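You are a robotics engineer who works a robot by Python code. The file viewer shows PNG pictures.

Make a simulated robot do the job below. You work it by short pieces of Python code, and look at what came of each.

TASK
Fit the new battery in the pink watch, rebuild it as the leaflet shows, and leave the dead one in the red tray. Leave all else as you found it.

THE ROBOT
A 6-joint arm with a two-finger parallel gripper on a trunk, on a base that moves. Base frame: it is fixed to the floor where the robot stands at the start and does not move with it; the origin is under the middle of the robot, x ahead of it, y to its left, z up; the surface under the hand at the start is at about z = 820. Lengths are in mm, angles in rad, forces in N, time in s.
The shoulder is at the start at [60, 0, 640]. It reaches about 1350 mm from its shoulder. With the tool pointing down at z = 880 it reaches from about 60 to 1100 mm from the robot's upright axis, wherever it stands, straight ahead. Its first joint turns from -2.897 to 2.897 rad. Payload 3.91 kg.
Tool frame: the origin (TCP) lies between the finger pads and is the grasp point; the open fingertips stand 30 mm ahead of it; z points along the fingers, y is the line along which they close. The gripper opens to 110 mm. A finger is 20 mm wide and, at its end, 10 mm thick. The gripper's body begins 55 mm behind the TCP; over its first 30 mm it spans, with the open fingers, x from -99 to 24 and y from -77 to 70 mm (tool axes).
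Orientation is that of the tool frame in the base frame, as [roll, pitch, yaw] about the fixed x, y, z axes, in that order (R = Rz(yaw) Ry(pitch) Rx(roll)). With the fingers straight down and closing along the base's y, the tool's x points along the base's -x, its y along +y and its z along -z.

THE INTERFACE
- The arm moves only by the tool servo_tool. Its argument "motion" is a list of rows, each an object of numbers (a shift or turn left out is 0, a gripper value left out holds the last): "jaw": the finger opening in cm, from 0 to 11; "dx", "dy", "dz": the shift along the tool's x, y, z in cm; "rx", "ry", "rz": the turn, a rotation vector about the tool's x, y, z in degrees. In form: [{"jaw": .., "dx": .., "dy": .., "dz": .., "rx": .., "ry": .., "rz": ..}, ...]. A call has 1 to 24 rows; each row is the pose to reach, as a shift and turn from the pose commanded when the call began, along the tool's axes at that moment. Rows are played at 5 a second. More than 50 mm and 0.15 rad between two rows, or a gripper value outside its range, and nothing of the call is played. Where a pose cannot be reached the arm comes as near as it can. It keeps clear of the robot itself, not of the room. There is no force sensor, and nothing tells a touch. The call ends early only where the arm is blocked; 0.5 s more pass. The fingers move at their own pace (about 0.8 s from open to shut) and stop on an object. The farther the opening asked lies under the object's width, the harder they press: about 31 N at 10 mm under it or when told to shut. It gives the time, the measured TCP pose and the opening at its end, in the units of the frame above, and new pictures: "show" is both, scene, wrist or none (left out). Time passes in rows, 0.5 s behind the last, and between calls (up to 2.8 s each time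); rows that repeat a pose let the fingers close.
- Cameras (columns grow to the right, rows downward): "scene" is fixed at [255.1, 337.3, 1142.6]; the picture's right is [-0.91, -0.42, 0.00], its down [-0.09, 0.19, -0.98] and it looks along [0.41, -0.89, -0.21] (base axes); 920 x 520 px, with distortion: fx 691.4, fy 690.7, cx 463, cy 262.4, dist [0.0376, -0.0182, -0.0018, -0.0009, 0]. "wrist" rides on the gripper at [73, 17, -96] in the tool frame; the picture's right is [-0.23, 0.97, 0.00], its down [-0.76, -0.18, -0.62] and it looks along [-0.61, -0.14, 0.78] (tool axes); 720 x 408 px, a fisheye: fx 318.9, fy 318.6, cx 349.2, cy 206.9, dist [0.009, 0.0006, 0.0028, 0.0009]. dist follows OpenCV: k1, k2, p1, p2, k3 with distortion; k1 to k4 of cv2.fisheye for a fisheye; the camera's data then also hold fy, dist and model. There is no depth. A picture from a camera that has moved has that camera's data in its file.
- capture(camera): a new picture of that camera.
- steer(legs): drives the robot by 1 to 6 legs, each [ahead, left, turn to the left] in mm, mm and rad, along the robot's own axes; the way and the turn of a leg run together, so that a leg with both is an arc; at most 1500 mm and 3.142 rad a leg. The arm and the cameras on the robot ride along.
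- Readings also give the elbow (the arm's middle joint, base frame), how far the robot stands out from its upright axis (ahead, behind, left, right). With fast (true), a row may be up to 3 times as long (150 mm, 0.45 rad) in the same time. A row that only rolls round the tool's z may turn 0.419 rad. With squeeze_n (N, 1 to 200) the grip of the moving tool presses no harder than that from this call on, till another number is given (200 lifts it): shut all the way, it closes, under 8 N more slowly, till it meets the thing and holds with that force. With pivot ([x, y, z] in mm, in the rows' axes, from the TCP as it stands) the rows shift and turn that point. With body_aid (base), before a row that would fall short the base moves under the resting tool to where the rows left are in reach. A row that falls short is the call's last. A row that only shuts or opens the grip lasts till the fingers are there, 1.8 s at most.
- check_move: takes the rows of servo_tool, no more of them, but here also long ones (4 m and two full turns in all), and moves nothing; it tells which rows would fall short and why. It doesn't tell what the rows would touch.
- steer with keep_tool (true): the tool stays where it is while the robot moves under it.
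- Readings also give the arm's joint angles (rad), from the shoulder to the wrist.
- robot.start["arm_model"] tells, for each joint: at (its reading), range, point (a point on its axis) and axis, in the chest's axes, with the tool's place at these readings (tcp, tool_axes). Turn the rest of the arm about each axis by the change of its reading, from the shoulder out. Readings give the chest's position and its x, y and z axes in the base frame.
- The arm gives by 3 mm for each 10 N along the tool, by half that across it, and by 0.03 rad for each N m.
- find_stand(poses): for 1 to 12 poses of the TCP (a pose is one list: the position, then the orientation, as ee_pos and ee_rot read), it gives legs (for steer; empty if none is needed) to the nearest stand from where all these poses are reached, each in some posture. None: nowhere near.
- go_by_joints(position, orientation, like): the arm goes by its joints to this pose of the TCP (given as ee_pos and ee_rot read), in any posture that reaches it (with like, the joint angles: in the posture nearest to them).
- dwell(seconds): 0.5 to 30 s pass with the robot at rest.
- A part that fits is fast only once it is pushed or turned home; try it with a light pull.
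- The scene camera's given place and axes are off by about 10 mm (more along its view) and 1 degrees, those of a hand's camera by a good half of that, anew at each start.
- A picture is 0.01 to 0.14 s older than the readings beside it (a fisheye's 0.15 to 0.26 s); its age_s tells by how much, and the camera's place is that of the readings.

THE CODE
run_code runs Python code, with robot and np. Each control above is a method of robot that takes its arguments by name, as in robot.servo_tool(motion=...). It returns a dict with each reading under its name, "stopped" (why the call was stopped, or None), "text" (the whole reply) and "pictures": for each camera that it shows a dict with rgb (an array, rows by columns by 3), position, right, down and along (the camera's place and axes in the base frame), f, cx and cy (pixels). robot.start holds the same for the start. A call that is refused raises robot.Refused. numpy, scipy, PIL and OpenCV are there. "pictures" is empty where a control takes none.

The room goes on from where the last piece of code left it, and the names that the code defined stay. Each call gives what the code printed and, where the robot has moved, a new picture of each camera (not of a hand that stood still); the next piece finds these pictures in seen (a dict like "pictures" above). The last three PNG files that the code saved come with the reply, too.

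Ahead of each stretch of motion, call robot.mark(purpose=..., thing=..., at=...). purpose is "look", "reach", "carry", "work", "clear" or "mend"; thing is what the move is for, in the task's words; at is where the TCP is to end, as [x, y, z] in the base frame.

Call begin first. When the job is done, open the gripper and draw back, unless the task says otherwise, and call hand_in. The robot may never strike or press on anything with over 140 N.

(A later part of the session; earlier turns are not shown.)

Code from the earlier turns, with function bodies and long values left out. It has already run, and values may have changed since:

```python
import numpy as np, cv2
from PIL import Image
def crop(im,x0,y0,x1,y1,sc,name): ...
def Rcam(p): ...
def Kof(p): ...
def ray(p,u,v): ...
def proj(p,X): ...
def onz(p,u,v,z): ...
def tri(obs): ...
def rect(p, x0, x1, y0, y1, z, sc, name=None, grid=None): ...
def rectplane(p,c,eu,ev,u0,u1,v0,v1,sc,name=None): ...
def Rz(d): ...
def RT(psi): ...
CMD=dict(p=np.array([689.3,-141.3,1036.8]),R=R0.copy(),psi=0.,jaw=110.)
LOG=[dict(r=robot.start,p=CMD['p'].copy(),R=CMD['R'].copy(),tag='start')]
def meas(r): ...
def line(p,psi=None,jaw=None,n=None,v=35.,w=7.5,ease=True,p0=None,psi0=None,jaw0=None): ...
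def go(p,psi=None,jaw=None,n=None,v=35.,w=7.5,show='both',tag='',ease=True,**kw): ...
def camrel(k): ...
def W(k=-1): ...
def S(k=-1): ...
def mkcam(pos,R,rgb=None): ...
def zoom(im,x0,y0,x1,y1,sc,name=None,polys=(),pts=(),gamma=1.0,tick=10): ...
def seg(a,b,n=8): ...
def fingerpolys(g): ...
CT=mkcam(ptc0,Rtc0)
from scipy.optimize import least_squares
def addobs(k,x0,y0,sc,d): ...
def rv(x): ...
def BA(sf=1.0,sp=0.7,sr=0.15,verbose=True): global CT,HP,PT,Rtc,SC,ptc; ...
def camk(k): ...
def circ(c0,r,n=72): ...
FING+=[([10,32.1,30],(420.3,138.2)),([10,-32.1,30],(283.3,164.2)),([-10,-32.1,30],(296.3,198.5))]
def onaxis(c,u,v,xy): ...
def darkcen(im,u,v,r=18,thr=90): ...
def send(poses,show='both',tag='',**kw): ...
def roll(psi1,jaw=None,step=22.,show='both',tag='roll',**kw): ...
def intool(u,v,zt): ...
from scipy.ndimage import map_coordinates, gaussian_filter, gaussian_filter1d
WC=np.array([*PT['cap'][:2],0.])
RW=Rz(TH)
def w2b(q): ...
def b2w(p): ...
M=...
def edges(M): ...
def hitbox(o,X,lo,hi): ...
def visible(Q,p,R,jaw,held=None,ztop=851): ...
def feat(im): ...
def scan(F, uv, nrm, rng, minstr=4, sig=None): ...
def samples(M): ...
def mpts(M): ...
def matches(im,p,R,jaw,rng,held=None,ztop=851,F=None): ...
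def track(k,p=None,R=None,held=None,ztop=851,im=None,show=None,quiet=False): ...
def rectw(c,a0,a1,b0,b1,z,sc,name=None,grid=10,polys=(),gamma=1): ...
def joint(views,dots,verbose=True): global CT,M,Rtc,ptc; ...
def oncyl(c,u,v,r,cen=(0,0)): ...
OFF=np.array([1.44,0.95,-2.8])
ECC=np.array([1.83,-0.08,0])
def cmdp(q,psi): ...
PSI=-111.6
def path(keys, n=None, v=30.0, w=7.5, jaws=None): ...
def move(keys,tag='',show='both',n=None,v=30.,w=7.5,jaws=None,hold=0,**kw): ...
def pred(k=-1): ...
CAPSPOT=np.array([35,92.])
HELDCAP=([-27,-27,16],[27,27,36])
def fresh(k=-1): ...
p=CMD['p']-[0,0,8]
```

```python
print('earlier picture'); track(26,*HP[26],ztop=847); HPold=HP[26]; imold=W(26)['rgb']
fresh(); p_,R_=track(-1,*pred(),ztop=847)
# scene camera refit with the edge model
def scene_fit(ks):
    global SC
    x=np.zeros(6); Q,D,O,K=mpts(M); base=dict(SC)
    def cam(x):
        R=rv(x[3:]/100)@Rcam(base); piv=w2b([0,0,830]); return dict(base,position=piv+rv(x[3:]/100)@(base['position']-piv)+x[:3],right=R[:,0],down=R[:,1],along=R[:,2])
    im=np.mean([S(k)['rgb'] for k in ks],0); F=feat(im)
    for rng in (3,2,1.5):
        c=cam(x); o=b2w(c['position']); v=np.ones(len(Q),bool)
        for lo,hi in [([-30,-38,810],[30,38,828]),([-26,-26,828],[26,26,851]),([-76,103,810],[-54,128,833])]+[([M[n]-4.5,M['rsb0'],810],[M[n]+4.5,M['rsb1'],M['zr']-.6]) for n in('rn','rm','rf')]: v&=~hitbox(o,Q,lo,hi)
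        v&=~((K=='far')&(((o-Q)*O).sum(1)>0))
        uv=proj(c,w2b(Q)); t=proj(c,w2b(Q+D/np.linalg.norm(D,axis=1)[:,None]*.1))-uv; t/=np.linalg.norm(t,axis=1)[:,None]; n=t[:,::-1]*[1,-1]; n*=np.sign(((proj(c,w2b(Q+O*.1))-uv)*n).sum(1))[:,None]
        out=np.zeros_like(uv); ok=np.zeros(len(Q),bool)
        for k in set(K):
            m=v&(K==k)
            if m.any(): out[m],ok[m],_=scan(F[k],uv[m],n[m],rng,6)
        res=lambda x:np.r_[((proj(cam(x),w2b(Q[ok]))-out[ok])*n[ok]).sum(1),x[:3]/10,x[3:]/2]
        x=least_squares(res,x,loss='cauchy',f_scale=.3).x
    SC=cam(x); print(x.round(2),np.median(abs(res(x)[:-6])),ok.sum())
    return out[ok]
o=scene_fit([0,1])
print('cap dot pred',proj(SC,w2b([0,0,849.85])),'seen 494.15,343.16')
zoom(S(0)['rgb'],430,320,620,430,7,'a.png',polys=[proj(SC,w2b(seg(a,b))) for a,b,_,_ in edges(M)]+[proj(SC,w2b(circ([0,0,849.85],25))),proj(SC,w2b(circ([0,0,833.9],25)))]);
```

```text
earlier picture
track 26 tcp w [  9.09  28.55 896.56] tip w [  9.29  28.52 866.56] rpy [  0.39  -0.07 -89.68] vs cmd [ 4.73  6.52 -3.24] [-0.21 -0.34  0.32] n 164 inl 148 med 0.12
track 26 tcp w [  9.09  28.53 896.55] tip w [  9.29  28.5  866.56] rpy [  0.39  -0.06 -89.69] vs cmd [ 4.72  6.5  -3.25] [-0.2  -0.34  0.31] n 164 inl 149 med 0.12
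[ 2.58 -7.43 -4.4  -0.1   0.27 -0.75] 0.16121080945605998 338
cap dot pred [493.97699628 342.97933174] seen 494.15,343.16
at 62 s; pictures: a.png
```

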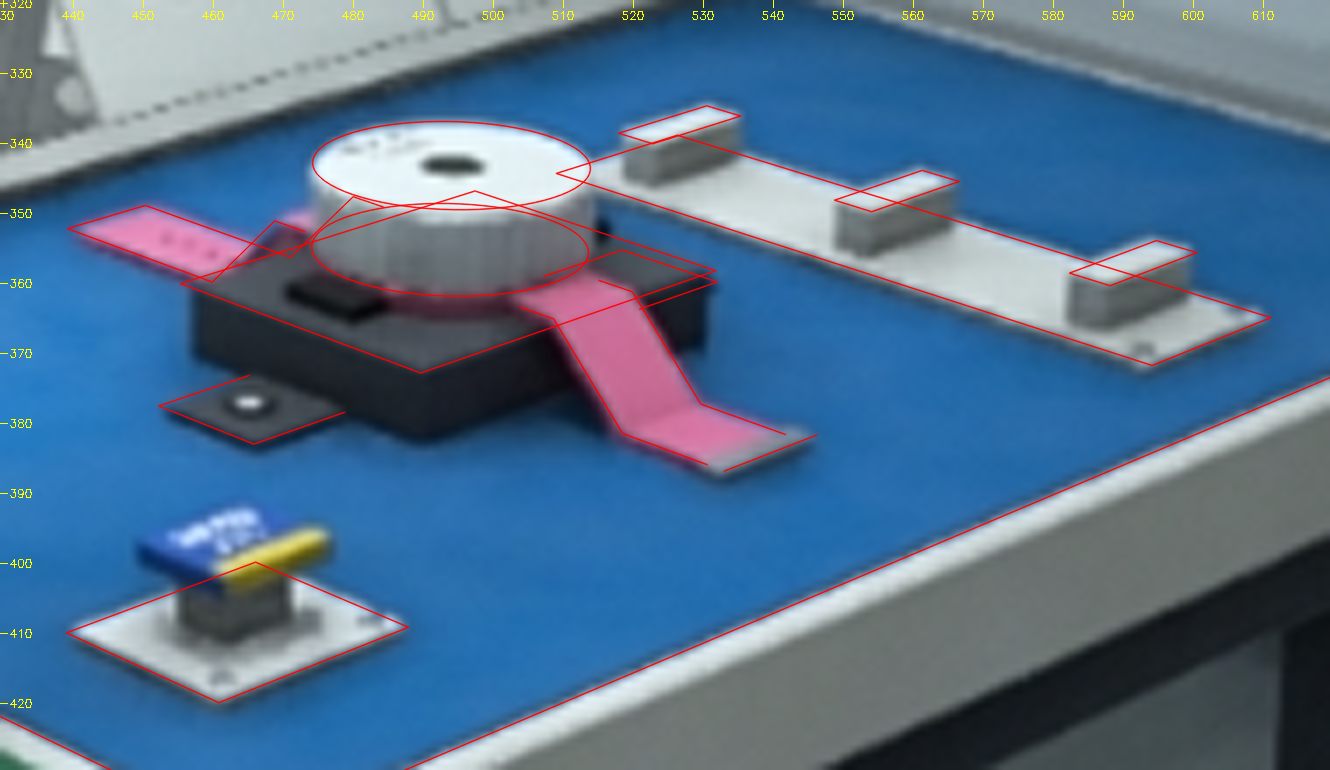

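```python
d=robot.dwell(seconds=0.5); print(d['time'],d['ee_pos'],LOG[26]['r']['ee_pos'],d['joint angles'],LOG[26]['r']['joint angles'])
cp=robot.capture(camera='wrist')
HPk=HP[26]; track(26,*HP[26],ztop=847,im=cp['pictures']['wrist']['rgb']); HP[26]=HPk
```

```text
62.8 [588.5, -416.9, 898.3] [588.6, -416.5, 898.0] [0.668, 0.145, 0.0, 1.717, -0.002, 1.269, 1.274] [0.668, 0.145, 0.0, 1.719, 0.0, 1.269, 1.272]
track 26 tcp w [  8.43  26.07 896.92] tip w [  8.57  25.93 866.92] rpy [  0.28  -0.26 -89.68] vs cmd [ 3.2   4.45 -2.88] [-0.35 -0.16  0.32] n 166 inl 152 med 0.14
at 63 s; pictures: scene, wrist
```

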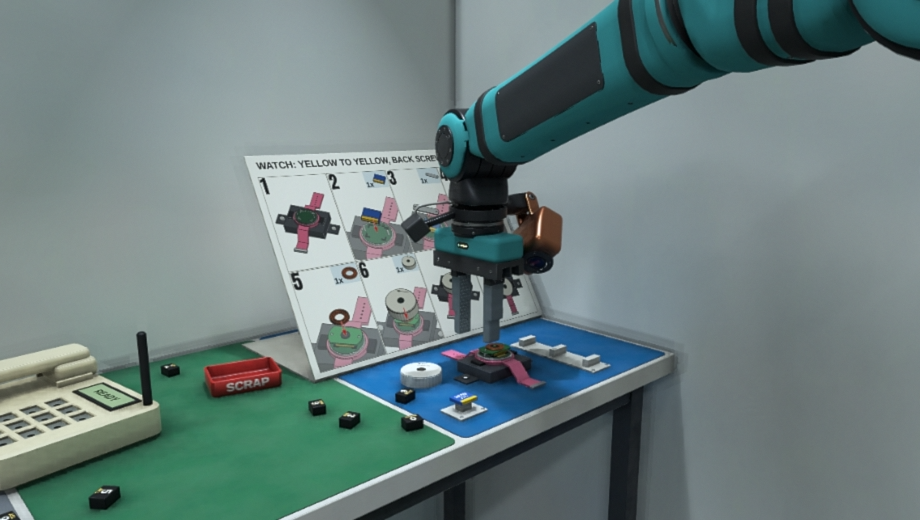

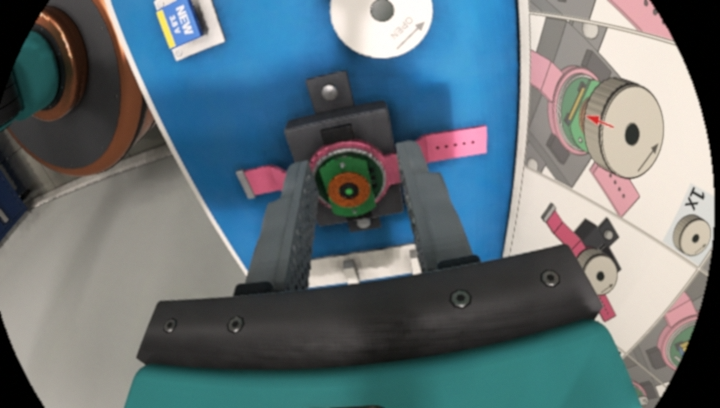

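```python
c26=camk(26)
u,v=270+(629+.5)/8-.5,120+(609+.5)/8-.5
print('boss dot',b2w(onaxis(c26,u,v,WC[:2])[0]), onaxis(c26,u,v,WC[:2])[1])
zoomS=lambda k,name,polys=(),box=(470,335,520,368),sc=22,gamma=.75: zoom(S(k)['rgb'],*box,sc,name,polys=[proj(SC,w2b(q)) for q in polys],gamma=gamma,tick=5)
X,e=tri([(c26,u,v),(SC,465+(533+.5)/18-.5,330+(279+.5)/18-.5)]); print('tri dot',b2w(X),e)
X,e=tri([(c26,270+575/8-.44,120+401/8-.44),(SC,465+(371+.5)/18-.5,330+(350+.5)/18-.5)]); print('pin L',b2w(X),e)
ims=[rectw(c26,-30,30,-30,30,z,10,grid=5,gamma=.75) for z in (843,846)]
Image.fromarray(np.hstack(ims)).save('a.png')
# average several scene pictures for less grain
acc=np.mean([robot.capture(camera='scene')['pictures']['scene']['rgb'] for i in range(6)],0).astype(np.uint8)
zoom(acc,470,335,520,368,24,'b.png',gamma=.7,tick=5,polys=[proj(SC,w2b(circ([0,0,845.5],12)))]);
```

```text
boss dot [ -0.09638596   0.0203821  847.39360418] 0.09851742914757002
tri dot [ -0.15529521  -0.18555046 847.1       ] [array([-0.,  0.]), array([0., 0.])]
pin L [ -0.31937932  16.52771003 845.6       ] [array([-0.2,  0.6]), array([-0.2,  0.2])]
at 63 s; pictures: a.png, b.png
```

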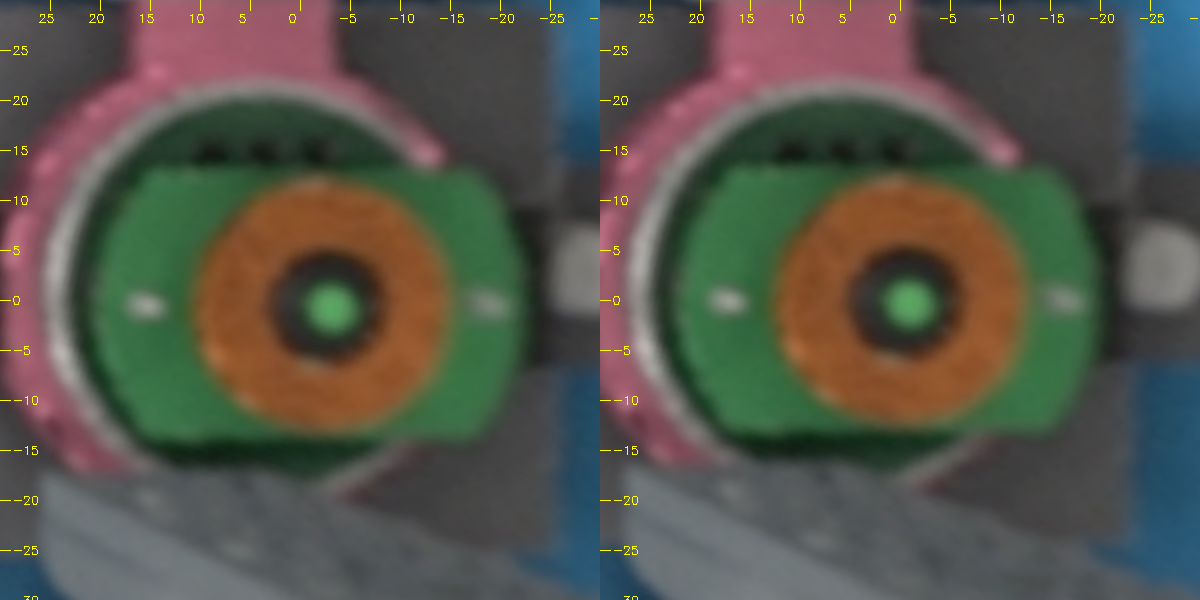

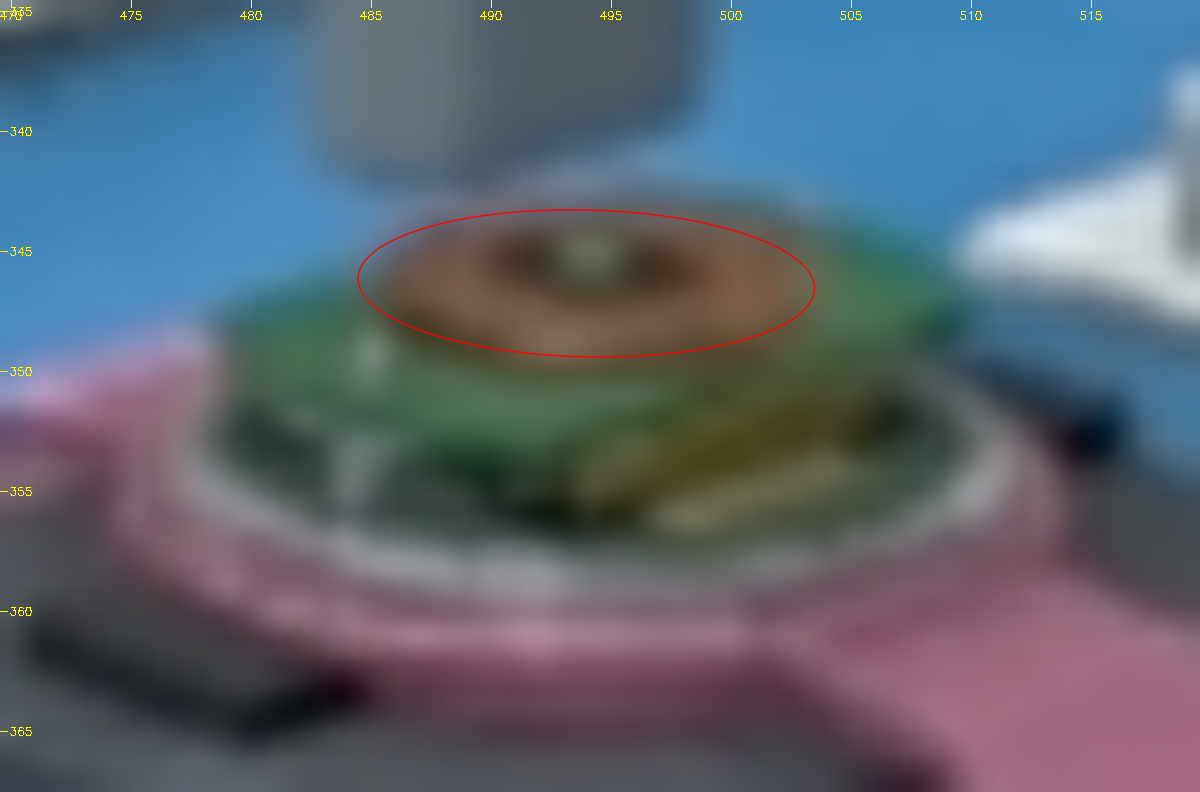

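```python
PSC=PSI+28
r=move([([1.5,4,887],PSC-4),([0,0,882],PSC)],v=[12,3.5],tag='over coil',jaws=[(0,32)],hold=1)
p_,R_=track(-1,*pred(),ztop=847)
zoom(W()['rgb'],290,100,420,230,9,'a.png',gamma=.75);
```

```text
27 over coil t 64.7 pos [ 572.9 -437.5  884.2] err [ 1.14  2.54 -0.6 ] rot err [-0.17 -0.05  0.2 ] grip 32.1 j7 0.749 stop None
track 27 tcp w [  0.59   0.85 882.52] tip w [  0.54   0.88 852.52] rpy [ -0.06   0.1  -61.94] vs cmd [ 2.02  3.33 -2.28] [0.09 0.07 0.06] n 232 inl 211 med 0.14
at 65 s; pictures: scene, wrist, a.png
```

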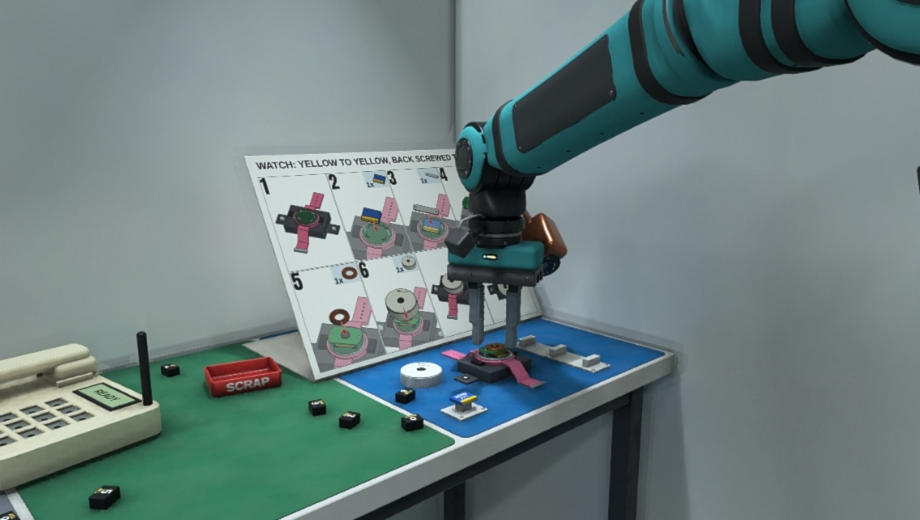

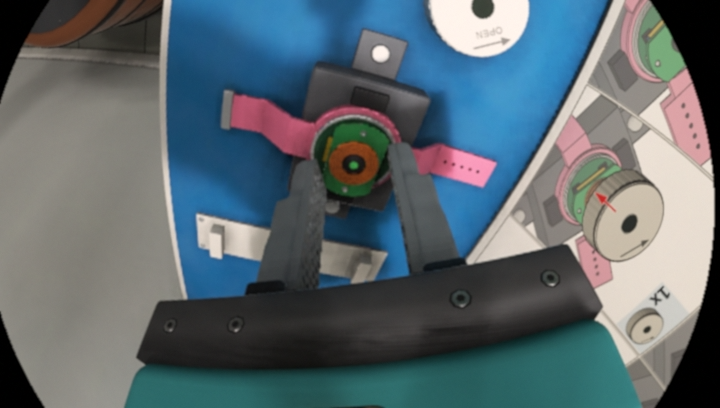

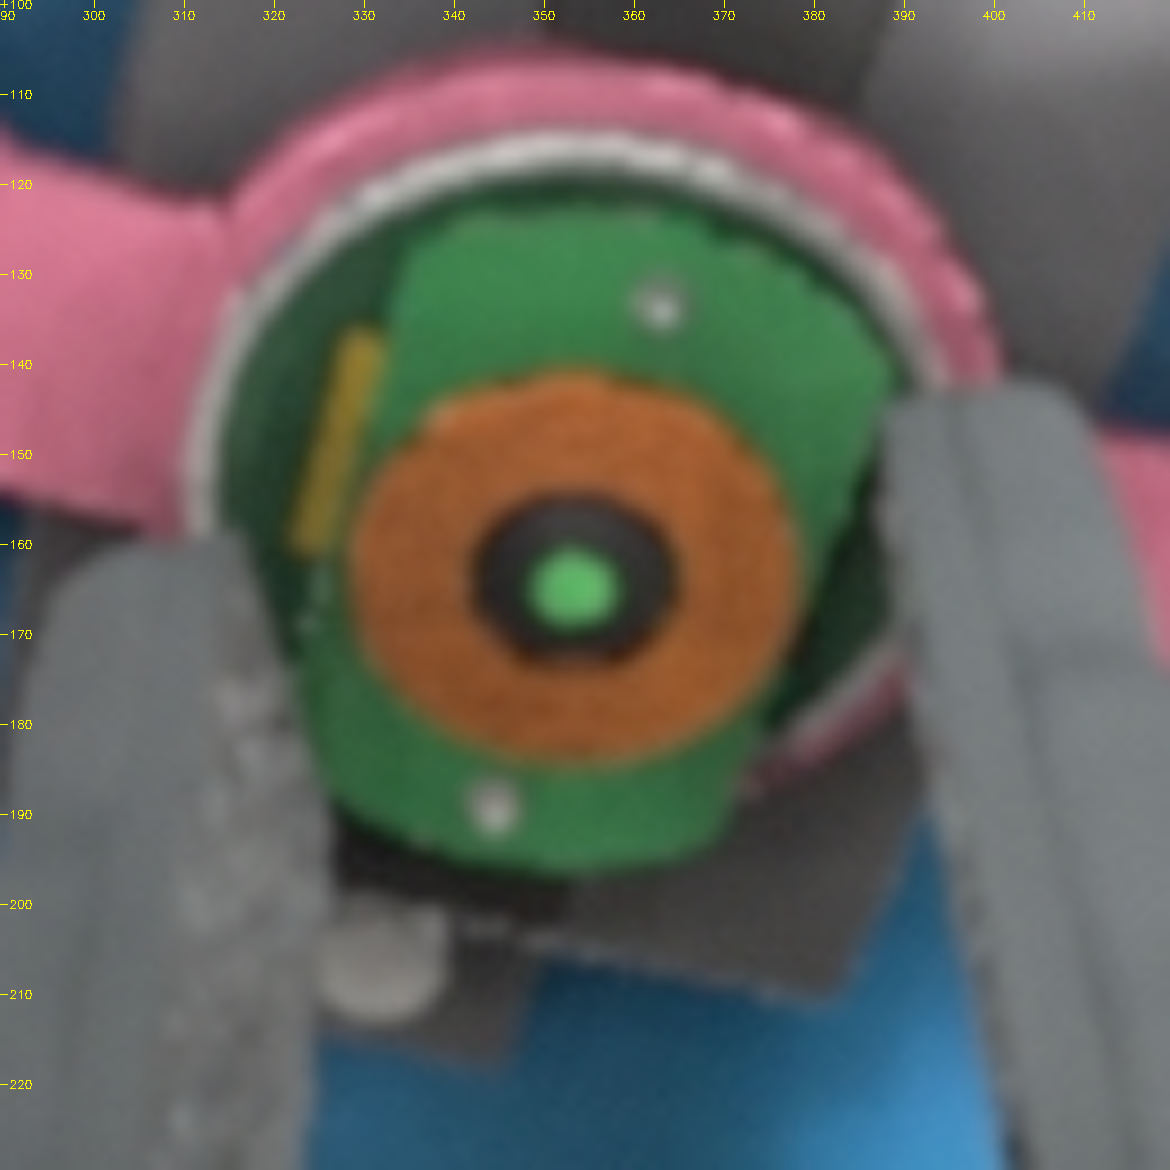

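```python
def chan(im,w): 
    f=im.astype(float)@np.array(w,float); return gaussian_filter(f,0.5)
def fit_outline(cams,shape,x0,sig,w,mask=None,rngs=(3,2,1.5),minstr=2,sil=True,T=w2b):
    # shape(x)->(pts2d, outward2d, z0, z1); T maps part-frame points into each camera's frame
    x=np.array(x0,float); Fs=[chan(c['rgb'],w) for c in cams]
    def P(x,near):
        q,o,z0,z1=shape(x); return np.c_[q,np.where(near,z0,z1)],np.c_[o,np.zeros(len(o))]
    for rng in rngs:
        D=[]
        for j,(c,F) in enumerate(zip(cams,Fs)):
            q,o,z0,z1=shape(x); Q=np.c_[q,np.full(len(q),z1)]; O=np.c_[o,np.zeros(len(o))]
            near=(((c['position']-T(Q))*(T(Q+O)-T(Q))).sum(1)>0)&sil
            Q,O=P(x,near); uv=proj(c,T(Q)); t=proj(c,T(Q+.1*np.c_[-O[:,1],O[:,0],O[:,2]]))-uv; t/=np.linalg.norm(t,axis=1)[:,None]; n=t[:,::-1]*[1,-1]; n*=np.sign(((proj(c,T(Q+O*.1))-uv)*n).sum(1))[:,None]
            e,ok,_=scan(F,uv,n,rng,minstr)
            if mask is not None: ok&=mask(j,Q,uv,near)
            D.append((near,e,n,ok))
        def res(x): return np.concatenate([((proj(c,T(P(x,near)[0]))-e)*n).sum(1)[ok]/.25 for c,(near,e,n,ok) in zip(cams,D)]+[(x-x0)/np.array(sig)])
        s=least_squares(res,x,loss='soft_l1'); x=s.x
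    sd=np.sqrt(np.diag(np.linalg.inv(s.jac.T@s.jac)))
    print('fit',x.round(2),'sd',sd.round(2),'n',[int(d[3].sum()) for d in D],'med',(np.median(abs(res(x)[:-len(x)]))*.25).round(2))
    return x,[(proj(c,T(P(x,d[0])[0])),d[1][d[3]]) for c,d in zip(cams,D)]
tt=np.linspace(0,2*np.pi,60,endpoint=False); UC=np.c_[np.cos(tt),np.sin(tt)]
def sh_disc(x): return x[:2]+x[2]*UC,UC,x[3]-x[4],x[3]
def rot2(d): return Rz(d)[:2,:2]
def sh_board(x):
    a,b,th,hw,r,z,t=x; h=np.sqrt(r*r-hw*hw); s=np.linspace(-.88,.88,20); an=np.arcsin(hw/r)*np.linspace(-.88,.88,16)
    q=[np.c_[np.full(20,g*hw),h*s] for g in(1,-1)]+[np.c_[r*np.sin(an),g*r*np.cos(an)] for g in(1,-1)]
    o=[np.tile([g,0.],(20,1)) for g in(1,-1)]+[np.c_[np.sin(an),g*np.cos(an)] for g in(1,-1)]
    return np.vstack(q)@rot2(th).T+[a,b],np.vstack(o)@rot2(th).T,z-t,z
cams=[camk(26),camk(27)]
xc,v=fit_outline(cams,sh_disc,[0,0,12.3,846.4,2],[.15,.15,1,2,1],[1,-1,0])
xb,v2=fit_outline(cams,sh_board,[0,0,0,13.4,21,844.4,2],[.15,.15,2,1,1,2,1],[-.5,1,0],sil=False,mask=lambda j,Q,uv,near:(abs(Q[:,1])>7))
xd,v3=fit_outline(cams,sh_disc,[0,0,2.4,847.3,0],[.15,.15,1,2,.01],[0,1,0])
xe,v4=fit_outline(cams,sh_disc,[0,0,5.6,846.4,0],[.15,.15,1,2,.01],[-1,0,0])
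zoom(W()['rgb'],290,100,420,230,9,'a.png',gamma=.75,polys=[v[1][0],v2[1][0],v3[1][0],v4[1][0]],pts=np.vstack([v[1][1],v2[1][1]]));
for uv in [(662,308),(495,812)]:
    u,v_=290+(uv[0]+.5)/9-.5,100+(uv[1]+.5)/9-.5; print([b2w(onz(camk(27),u,v_,z)).round(2) for z in (845,846)])
```

```text
fit [  0.01   0.2   11.98 847.01   1.45] sd [0.02 0.08 0.03 0.14 0.15] n [60, 60] med 0.13
fit [ -0.05   0.13  -0.07  13.24  20.93 844.71   2.  ] sd [0.03 0.1  0.17 0.04 0.04 0.17 1.  ] n [52, 48] med 0.22
fit [ -0.03   0.22   2.01 847.75   0.  ] sd [0.02 0.07 0.02 0.11 0.01] n [60, 60] med 0.1
fit [  0.02   0.26   5.66 847.12   0.  ] sd [0.02 0.08 0.02 0.12 0.01] n [60, 60] med 0.09
[array([  0.24,  16.21, 845.  ]), array([  0.07,  16.66, 846.  ])]
[array([  0.23, -17.13, 845.  ]), array([  0.05, -16.43, 846.  ])]
at 65 s; pictures: a.png
```

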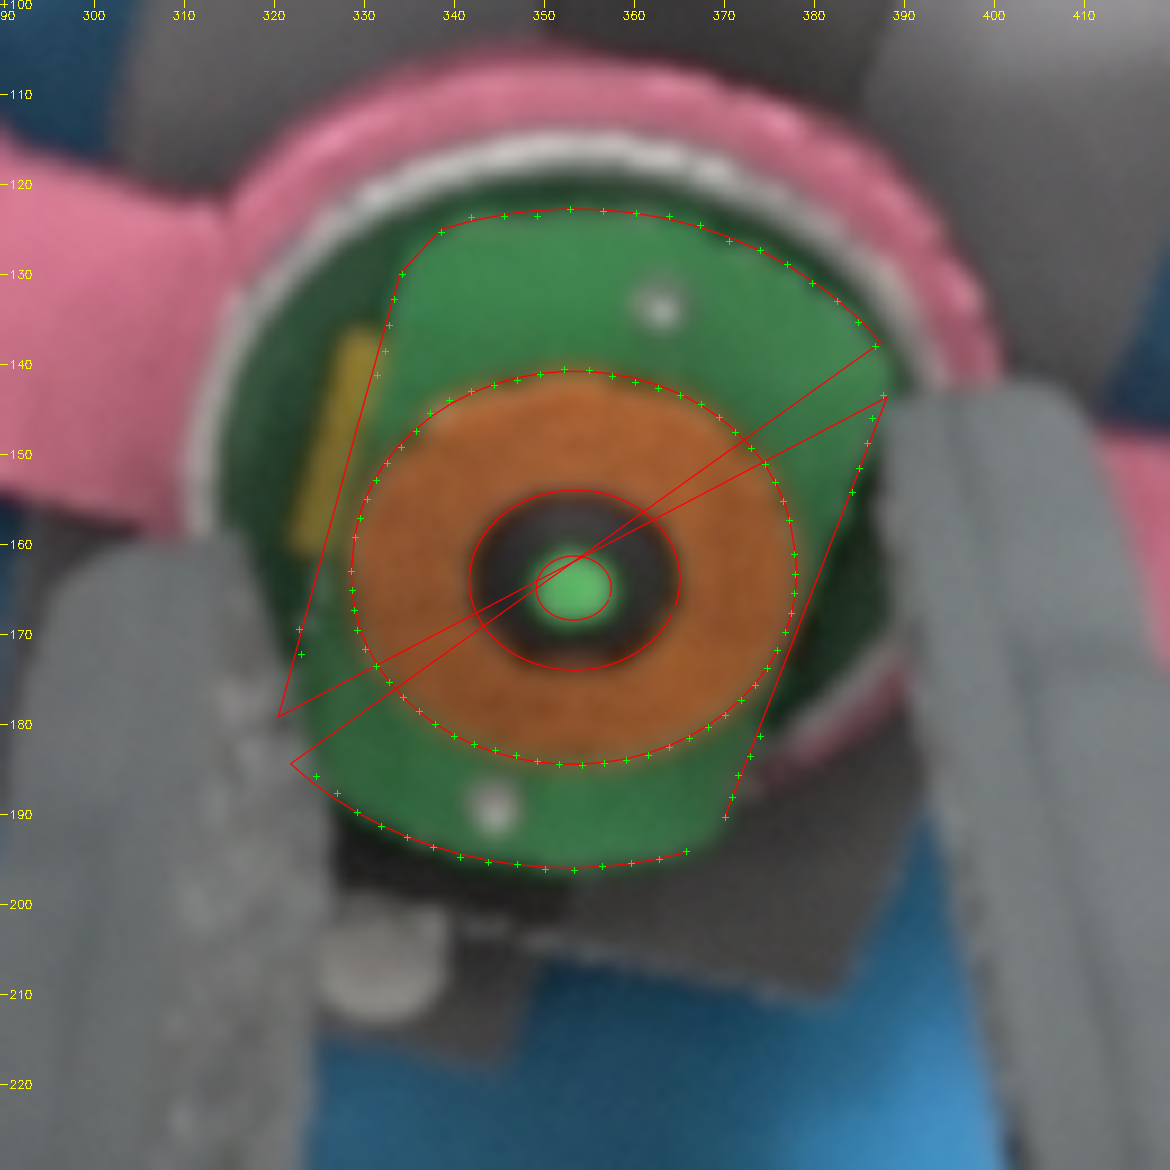

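```python
def nudge(dw,dpsi=0,steps=None,hold=1,jaw=None,tag='',show='both',**kw):
    # small move by dw (watch axes) from the commanded pose; sideways part first
    dw=np.array(dw,float); n=steps or int(max(1,np.ceil(np.linalg.norm(dw)/3))); rows=[]
    for i in range(1,n+1):
        s=i/n; sz=1-(1-s)**1.5; sx=min(1,2*s)
        rows.append((CMD['p']+RW@(dw*[sx,sx,sz]),Rz(dpsi*sx)@CMD['R'],jaw if i==1 else None))
    r=send(rows+[(rows[-1][0],rows[-1][1],None)]*hold,show,tag,**kw)
    if not r['stopped']: CMD['psi']+=dpsi
    return r
def look(held=None,ztop=847,**kw):
    ks=[k for k in HP if k<len(LOG)-1]; k=max(ks)
    if np.linalg.norm(LOG[k]['p']-LOG[-1]['p'])<20: p0=HP[k][0]+LOG[-1]['p']-LOG[k]['p']; R0_=LOG[-1]['R']
    else: p0,R0_=pred()
    return track(-1,p0,R0_,held=held,ztop=ztop,**kw)
r=nudge([-0.6,-0.75,-8.4],steps=4,tag='coil down')
look()
zoom(W()['rgb'],290,100,420,230,9,'a.png',gamma=.75); zoomS(-1,'b.png');
```

```text
28 coil down t 65.8 pos [ 571.6 -438.3  881.5] err [0.68 2.22 5.1 ] rot err [-0.15 -0.22  0.14] grip 32.1 j7 0.747 stop None
track 28 tcp w [ -0.6    0.04 878.66] tip w [ -0.52   0.03 848.66] rpy [  0.11  -0.09 -61.86] vs cmd [1.45 3.5  2.26] [-0.08 -0.12  0.14] n 224 inl 209 med 0.15
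at 66 s; pictures: scene, wrist, a.png, b.png
```

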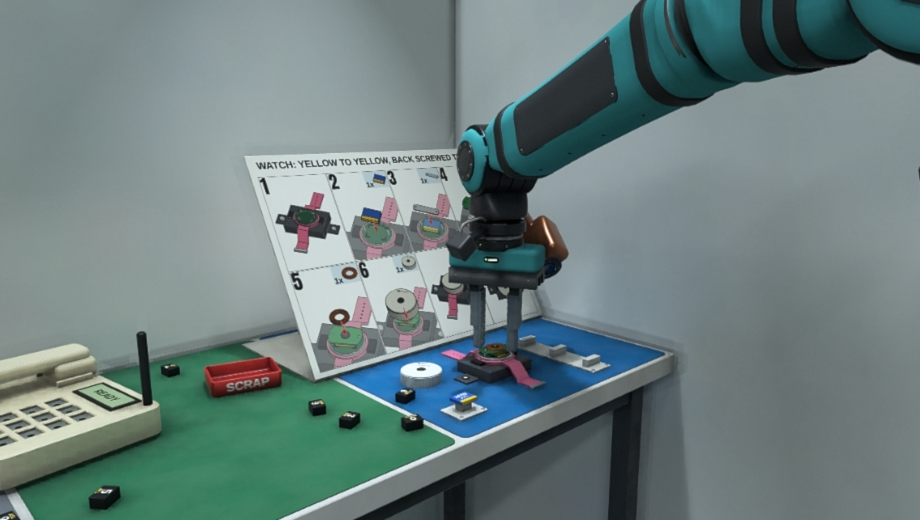

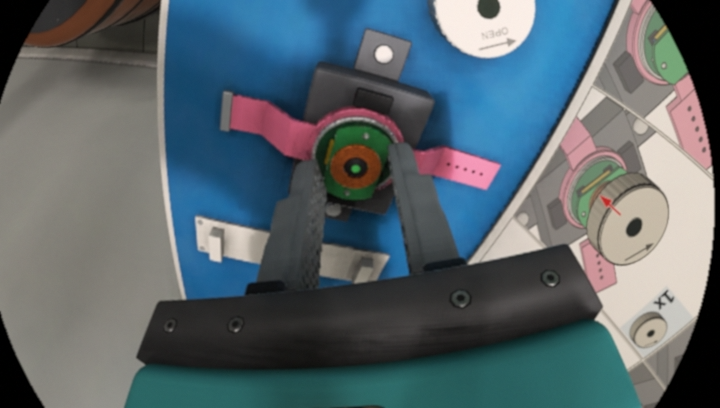

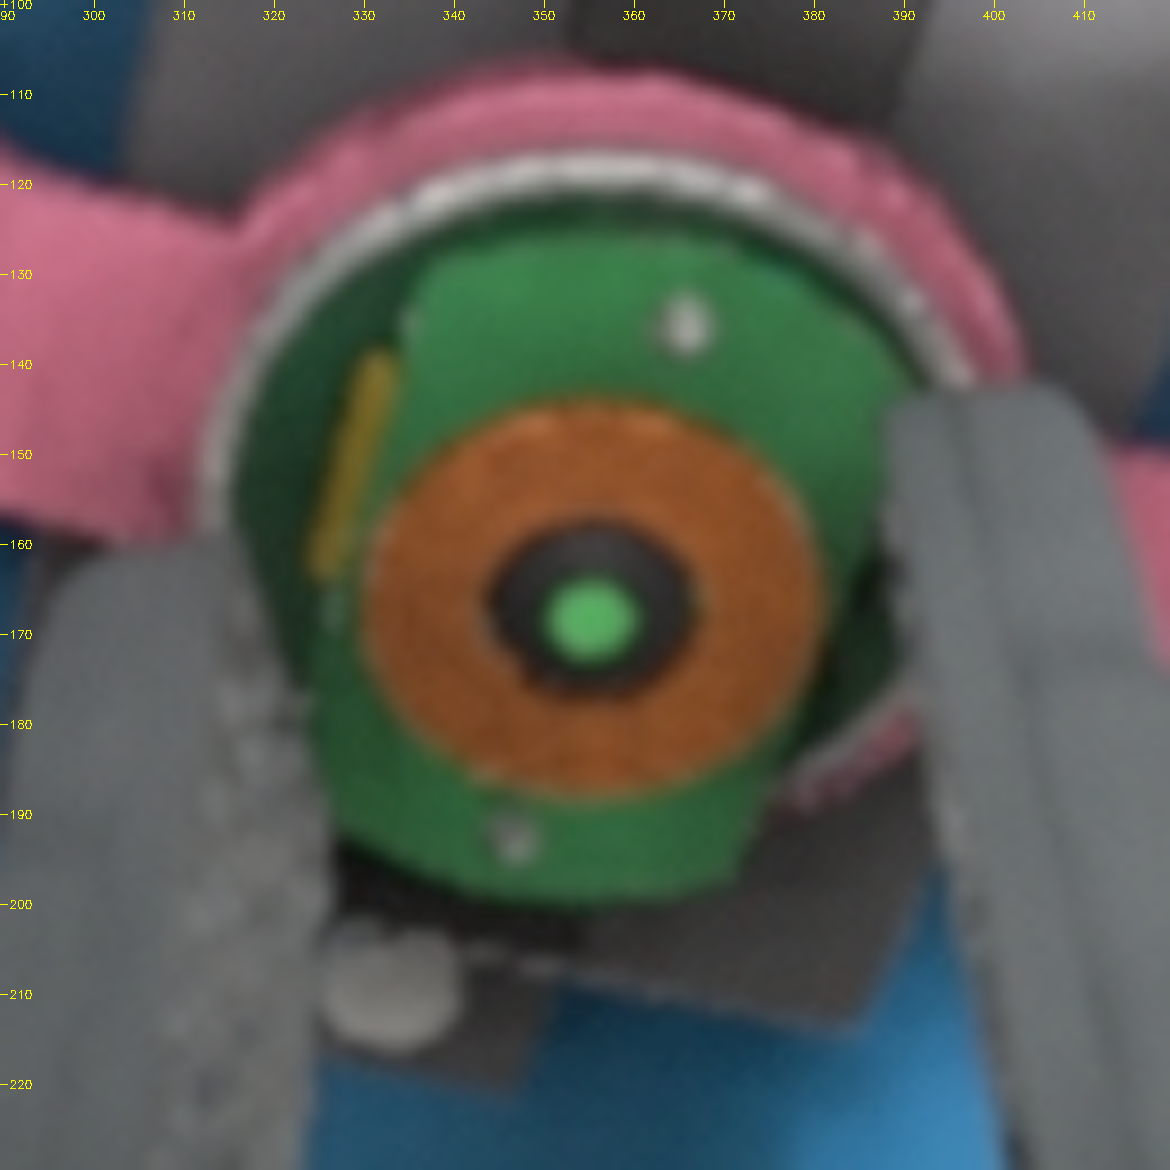

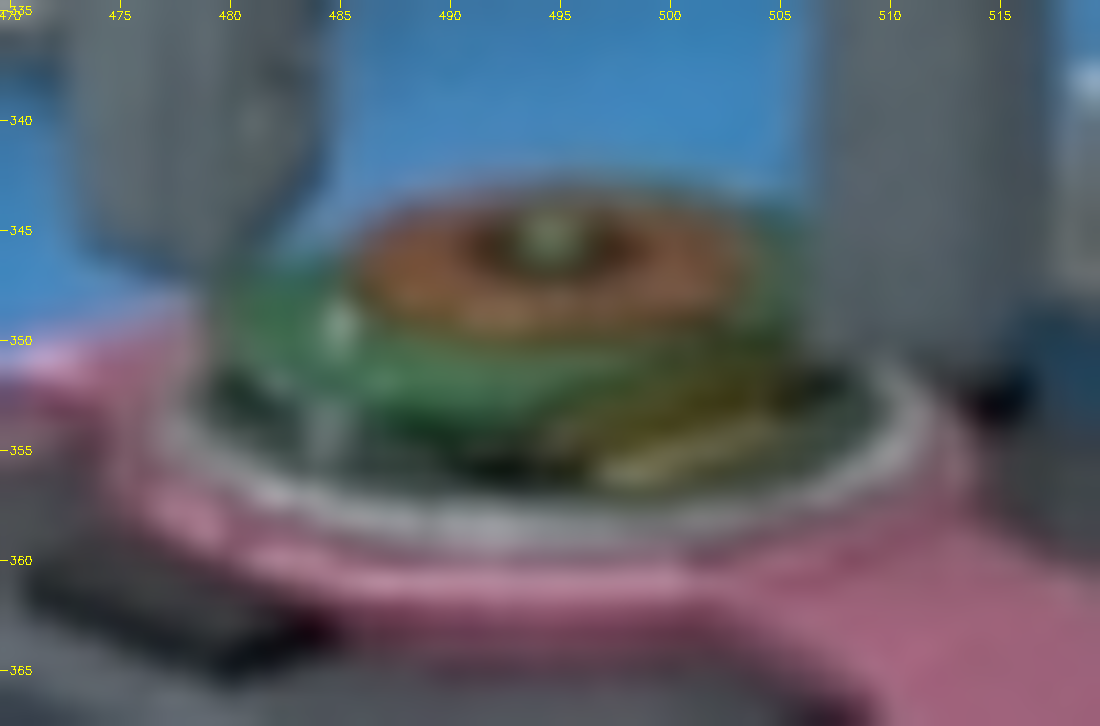

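```python
def fingers_w(k):
    p,R=HP[k%len(LOG)]; g=LOG[k]['r']['grip_width']/2; out=[]
    for s in(-1,1):
        c=[[10,s*g],[-10,s*g],[-10,s*(g+10)],[10,s*(g+10)],[10,s*g]]
        out.append(b2w(p+np.array([[*q,30] for q in c])@R.T))
        for q in c[:4]: out.append(b2w(p+np.array([[*q,30],[*q,10]])@R.T))
    return out
BO=lambda z:(lambda t:np.c_[np.clip(21*np.cos(t),-13.25,13.25),21*np.sin(t),0*t+z])(np.linspace(0,2*np.pi,80))
a=zoomS(27,None,fingers_w(27)+[BO(844.6)],box=(465,328,525,362),sc=20,gamma=.9); b=zoomS(28,None,fingers_w(28)+[BO(844.6)],box=(465,328,525,362),sc=20,gamma=.9)
Image.fromarray(np.vstack([a,b])).save('a.png')
a=zoomS(27,None,box=(465,328,525,362),sc=20,gamma=.9); b=zoomS(28,None,box=(465,328,525,362),sc=20,gamma=.9)
Image.fromarray(np.vstack([a,b])).save('b.png')
for k in (26,27,28): print(LOG[k]['r']['joint angles'],LOG[k]['r']['chest position'],LOG[k]['r']['chest axes'])
```

```text
[0.668, 0.145, 0.0, 1.719, 0.0, 1.269, 1.272] [62.8, -1.1, 639.4] [[1.0, 0.0002, -0.003], [-0.0002, 1.0, 0.0018], [0.003, -0.0018, 1.0]]
[0.707, 0.154, 0.0, 1.735, 0.0, 1.248, 0.749] [62.9, -1.2, 639.4] [[1.0, 0.0, -0.0031], [0.0, 1.0, 0.0019], [0.0031, -0.0019, 1.0]]
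[0.71, 0.154, 0.0, 1.742, 0.0, 1.237, 0.747] [62.6, -0.8, 639.4] [[1.0, 0.0001, -0.0026], [-0.0001, 1.0, 0.0013], [0.0026, -0.0013, 1.0]]
at 66 s; pictures: a.png, b.png
```

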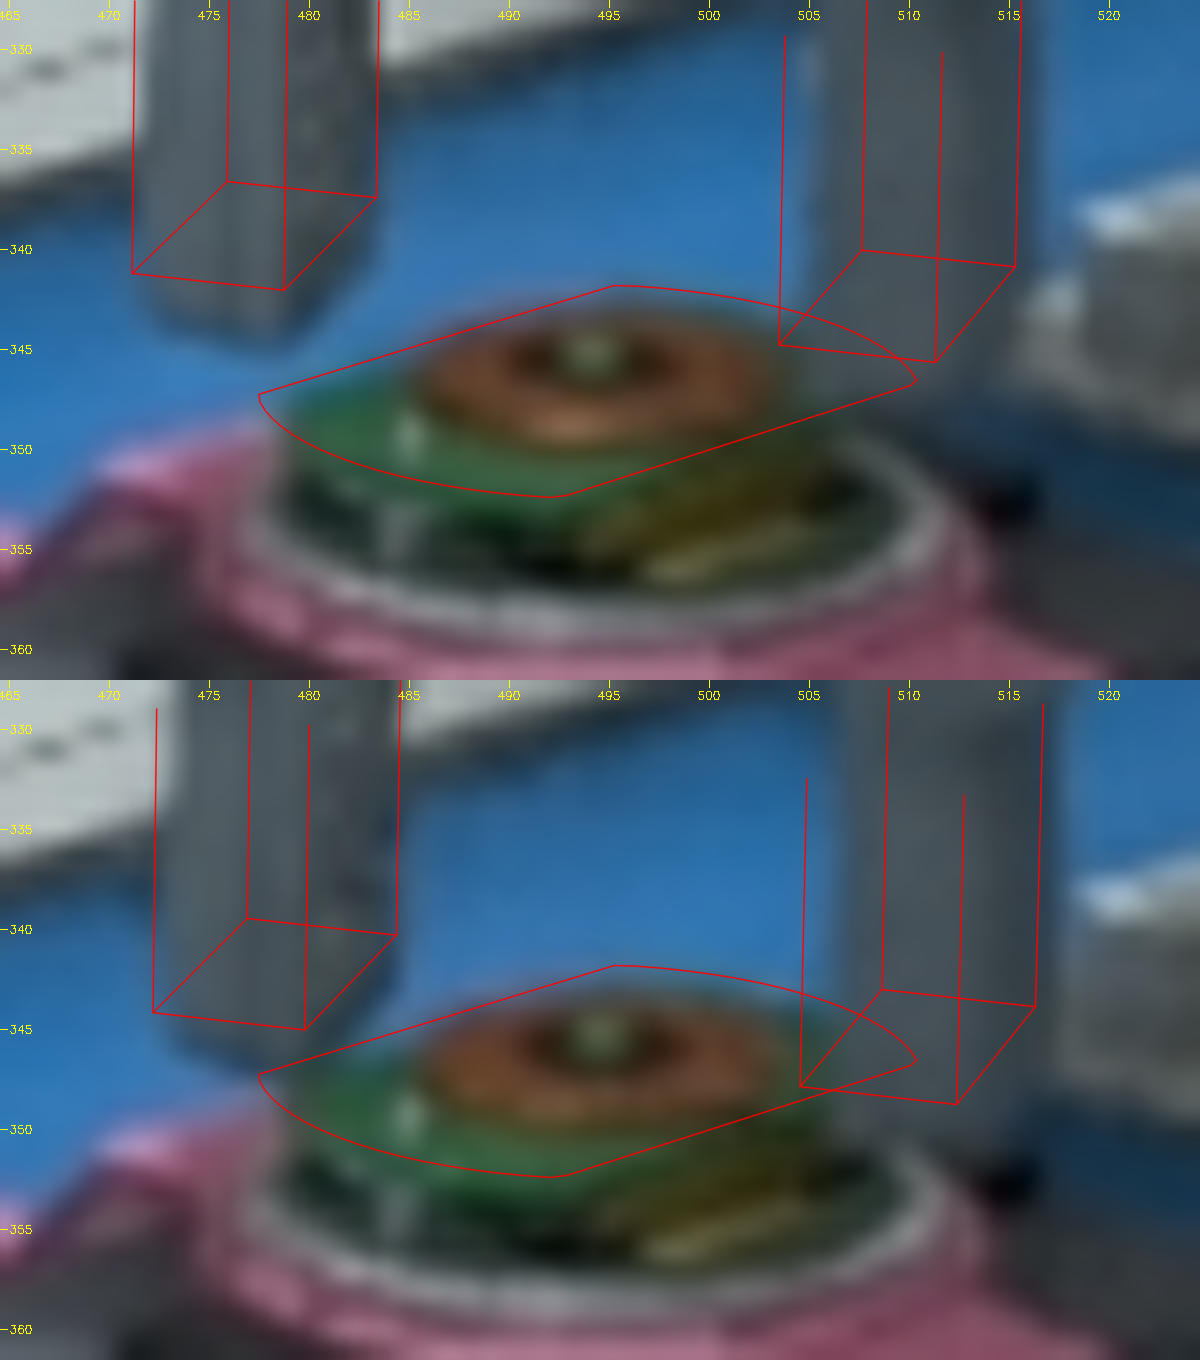

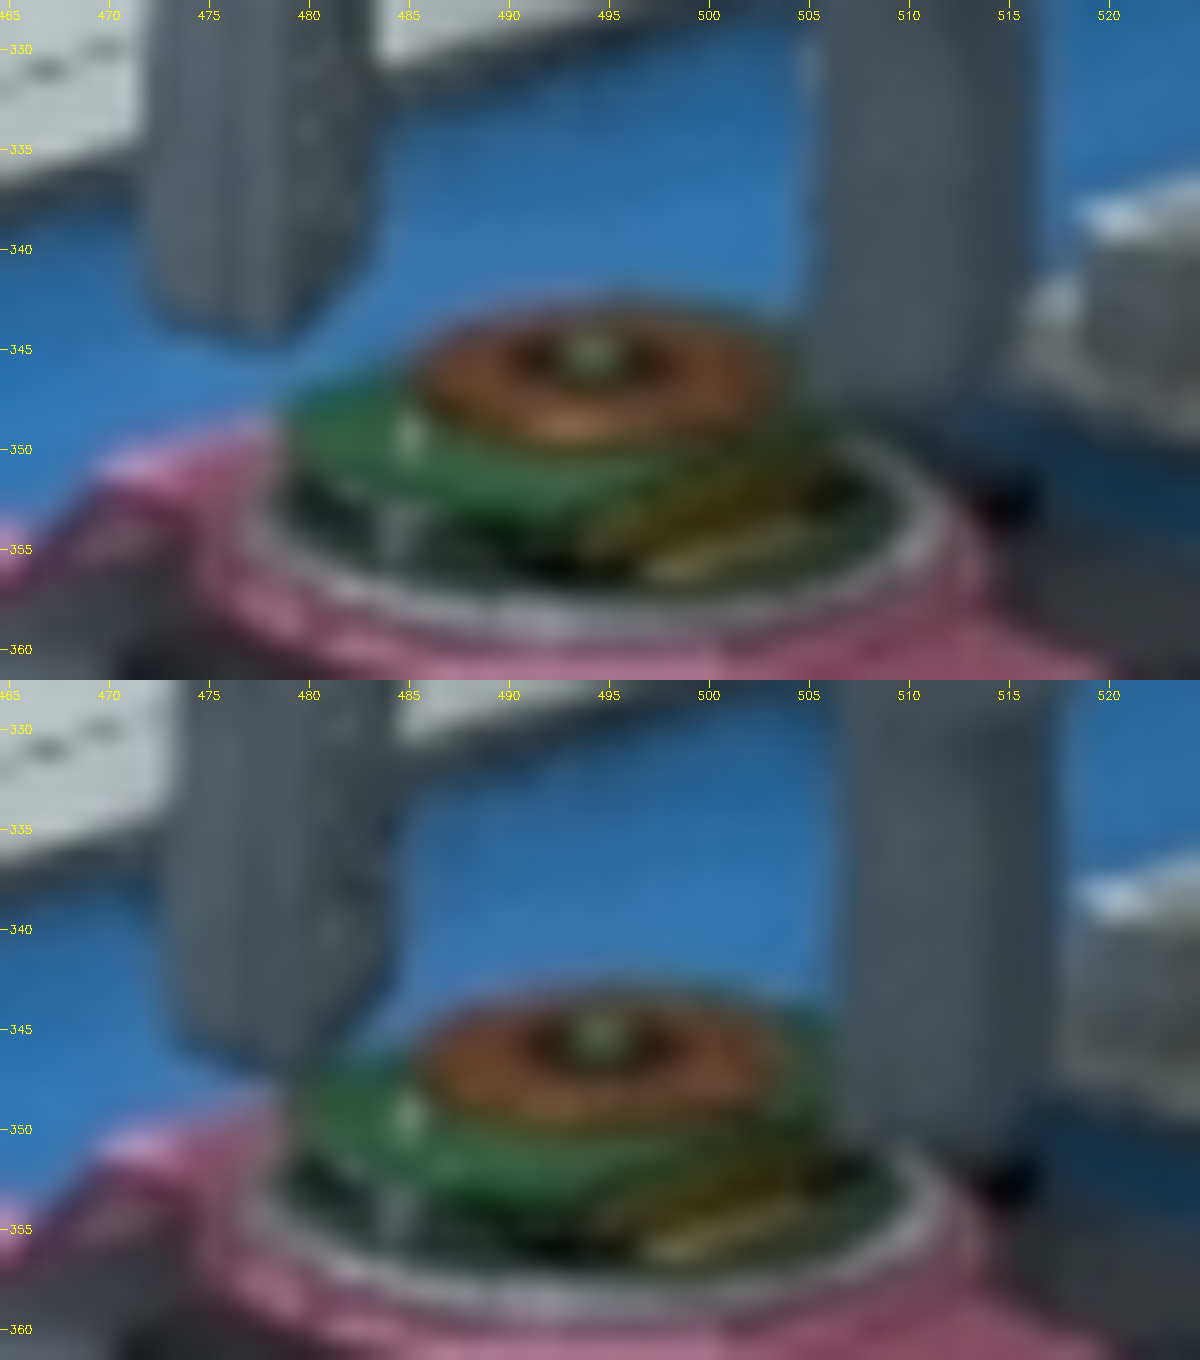

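```python
F2=FING+[([10,16.05,30],(388.0,143.3)),([10,-16.05,30],(316.5,158.7)),([-10,-16.05,30],(326.8,193)),([10,20,30],(395.2,142.3)),([10,-20,30],(308,159.3))]
for q,uv in sorted(F2,key=lambda f:(f[0][0],f[0][1])): print(q, onz(CT,*uv,34).round(2), onz(CT,*uv,30).round(2))
```

```text
[-10, -54.95, 30] [-12.62 -57.14  34.  ] [ -9.84 -54.95  30.  ]
[-10, -39.95, 30] [-12.4  -41.43  34.  ] [ -9.63 -39.72  30.  ]
[-10, -32.1, 30] [-13.12 -33.91  34.  ] [-10.32 -32.43  30.  ]
[-10, -16.05, 30] [-13.27 -17.43  34.  ] [-10.47 -16.45  30.  ]
[-10, 39.95, 30] [-12.92  41.05  34.  ] [-10.13  40.24  30.  ]
[-10, 54.95, 30] [-12.28  56.4   34.  ] [-9.52 55.12 30.  ]
[10, -54.95, 30] [  7.86 -57.1   34.  ] [ 10.01 -54.92  30.  ]
[10, -39.95, 30] [  7.87 -41.62  34.  ] [ 10.02 -39.9   30.  ]
[10, -32.1, 30] [  8.29 -33.57  34.  ] [ 10.43 -32.11  30.  ]
[10, -20, 30] [  8.05 -21.02  34.  ] [ 10.19 -19.93  30.  ]
[10, -16.05, 30] [  7.42 -16.97  34.  ] [  9.58 -16.01  30.  ]
[10, 16.05, 30] [ 8.16 17.45 34.  ] [10.3  17.36 30.  ]
[10, 20, 30] [ 8.   20.81 34.  ] [10.15 20.62 30.  ]
[10, 32.1, 30] [ 7.84 32.68 34.  ] [10.   32.12 30.  ]
[10, 39.95, 30] [ 7.27 40.64 34.  ] [ 9.44 39.85 30.  ]
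[10, 54.95, 30] [ 7.02 56.08 34.  ] [ 9.19 54.81 30.  ]
at 66 s; pictures: none, as the robot has not moved
```

```python
sh=np.array([-2.2,-0.3,4.0])
ptc=ptc-sh; CT=mkcam(ptc,Rtc)
for k in HP: HP[k]=(HP[k][0]+HP[k][1]@sh,HP[k][1])
ECC=ECC+[sh[0],sh[1],0]; OFF=OFF-[0,0,4.0]
d=CMD['R']@[1.5,0.8,0]
p1=CMD['p']+[0,0,4.0]
r=send([(p1,CMD['R'],None),(p1+d,CMD['R'],None),(p1+d,CMD['R'],None),(p1+d,CMD['R'],None)],tag='ease')
p_,R_=track(-1,*HP[28],ztop=847)
print('coil in tool',R_.T@(w2b([0,0.1,846.9])-p_))
```

```text
29 ease t 66.7 pos [ 571.7 -438.4  881.5] err [0.15 0.54 1.1 ] rot err [-0.05 -0.1   0.26] grip 32.1 j7 0.747 stop None
track 29 tcp w [  0.27  -2.02 874.65] tip w [  0.26  -2.02 844.65] rpy [ -0.02  -0.01 -61.88] vs cmd [ 0.87 -0.32 -5.75] [-0.01  0.02  0.12] n 222 inl 202 med 0.13
coil in tool [ 1.99716517  0.76837902 27.7533628 ]
at 67 s; pictures: scene, wrist
```

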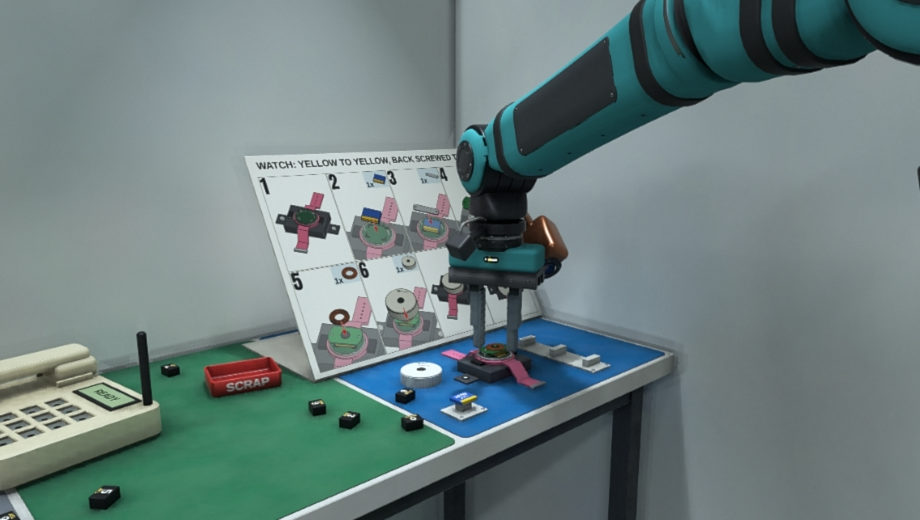

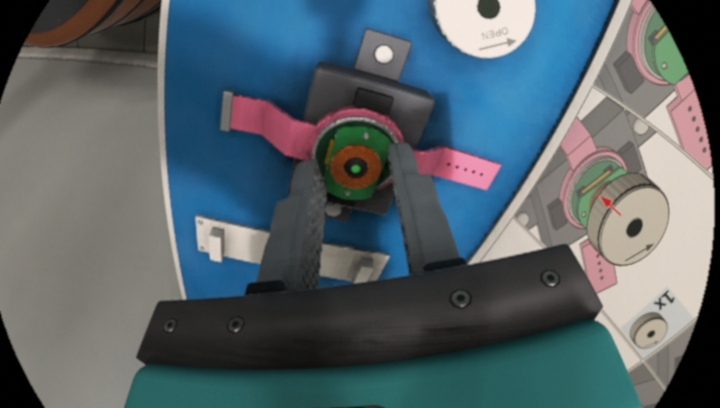

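```python
r=send([(CMD['p'],CMD['R'],0)],tag='coil grip',squeeze_n=10)
p_,R_=track(-1,*HP[29],ztop=847)
print('coil in tool',R_.T@(w2b([0,0.1,846.9])-p_))
zoom(W()['rgb'],290,100,420,230,9,'a.png',gamma=.75);
```

```text
30 coil grip t 67.7 pos [ 573.3 -439.2  880.3] err [ 1.75 -0.26 -0.1 ] rot err [0.05 0.04 0.26] grip 23.4 j7 0.749 stop None
track 30 tcp w [  0.8   -1.87 874.68] tip w [  0.69  -1.86 844.68] rpy [ -0.18   0.12 -61.86] vs cmd [ 1.42 -0.38 -5.72] [0.1  0.19 0.14] n 224 inl 200 med 0.12
coil in tool [ 2.05846724  0.30996067 27.78590919]
at 68 s; pictures: scene, wrist, a.png
```

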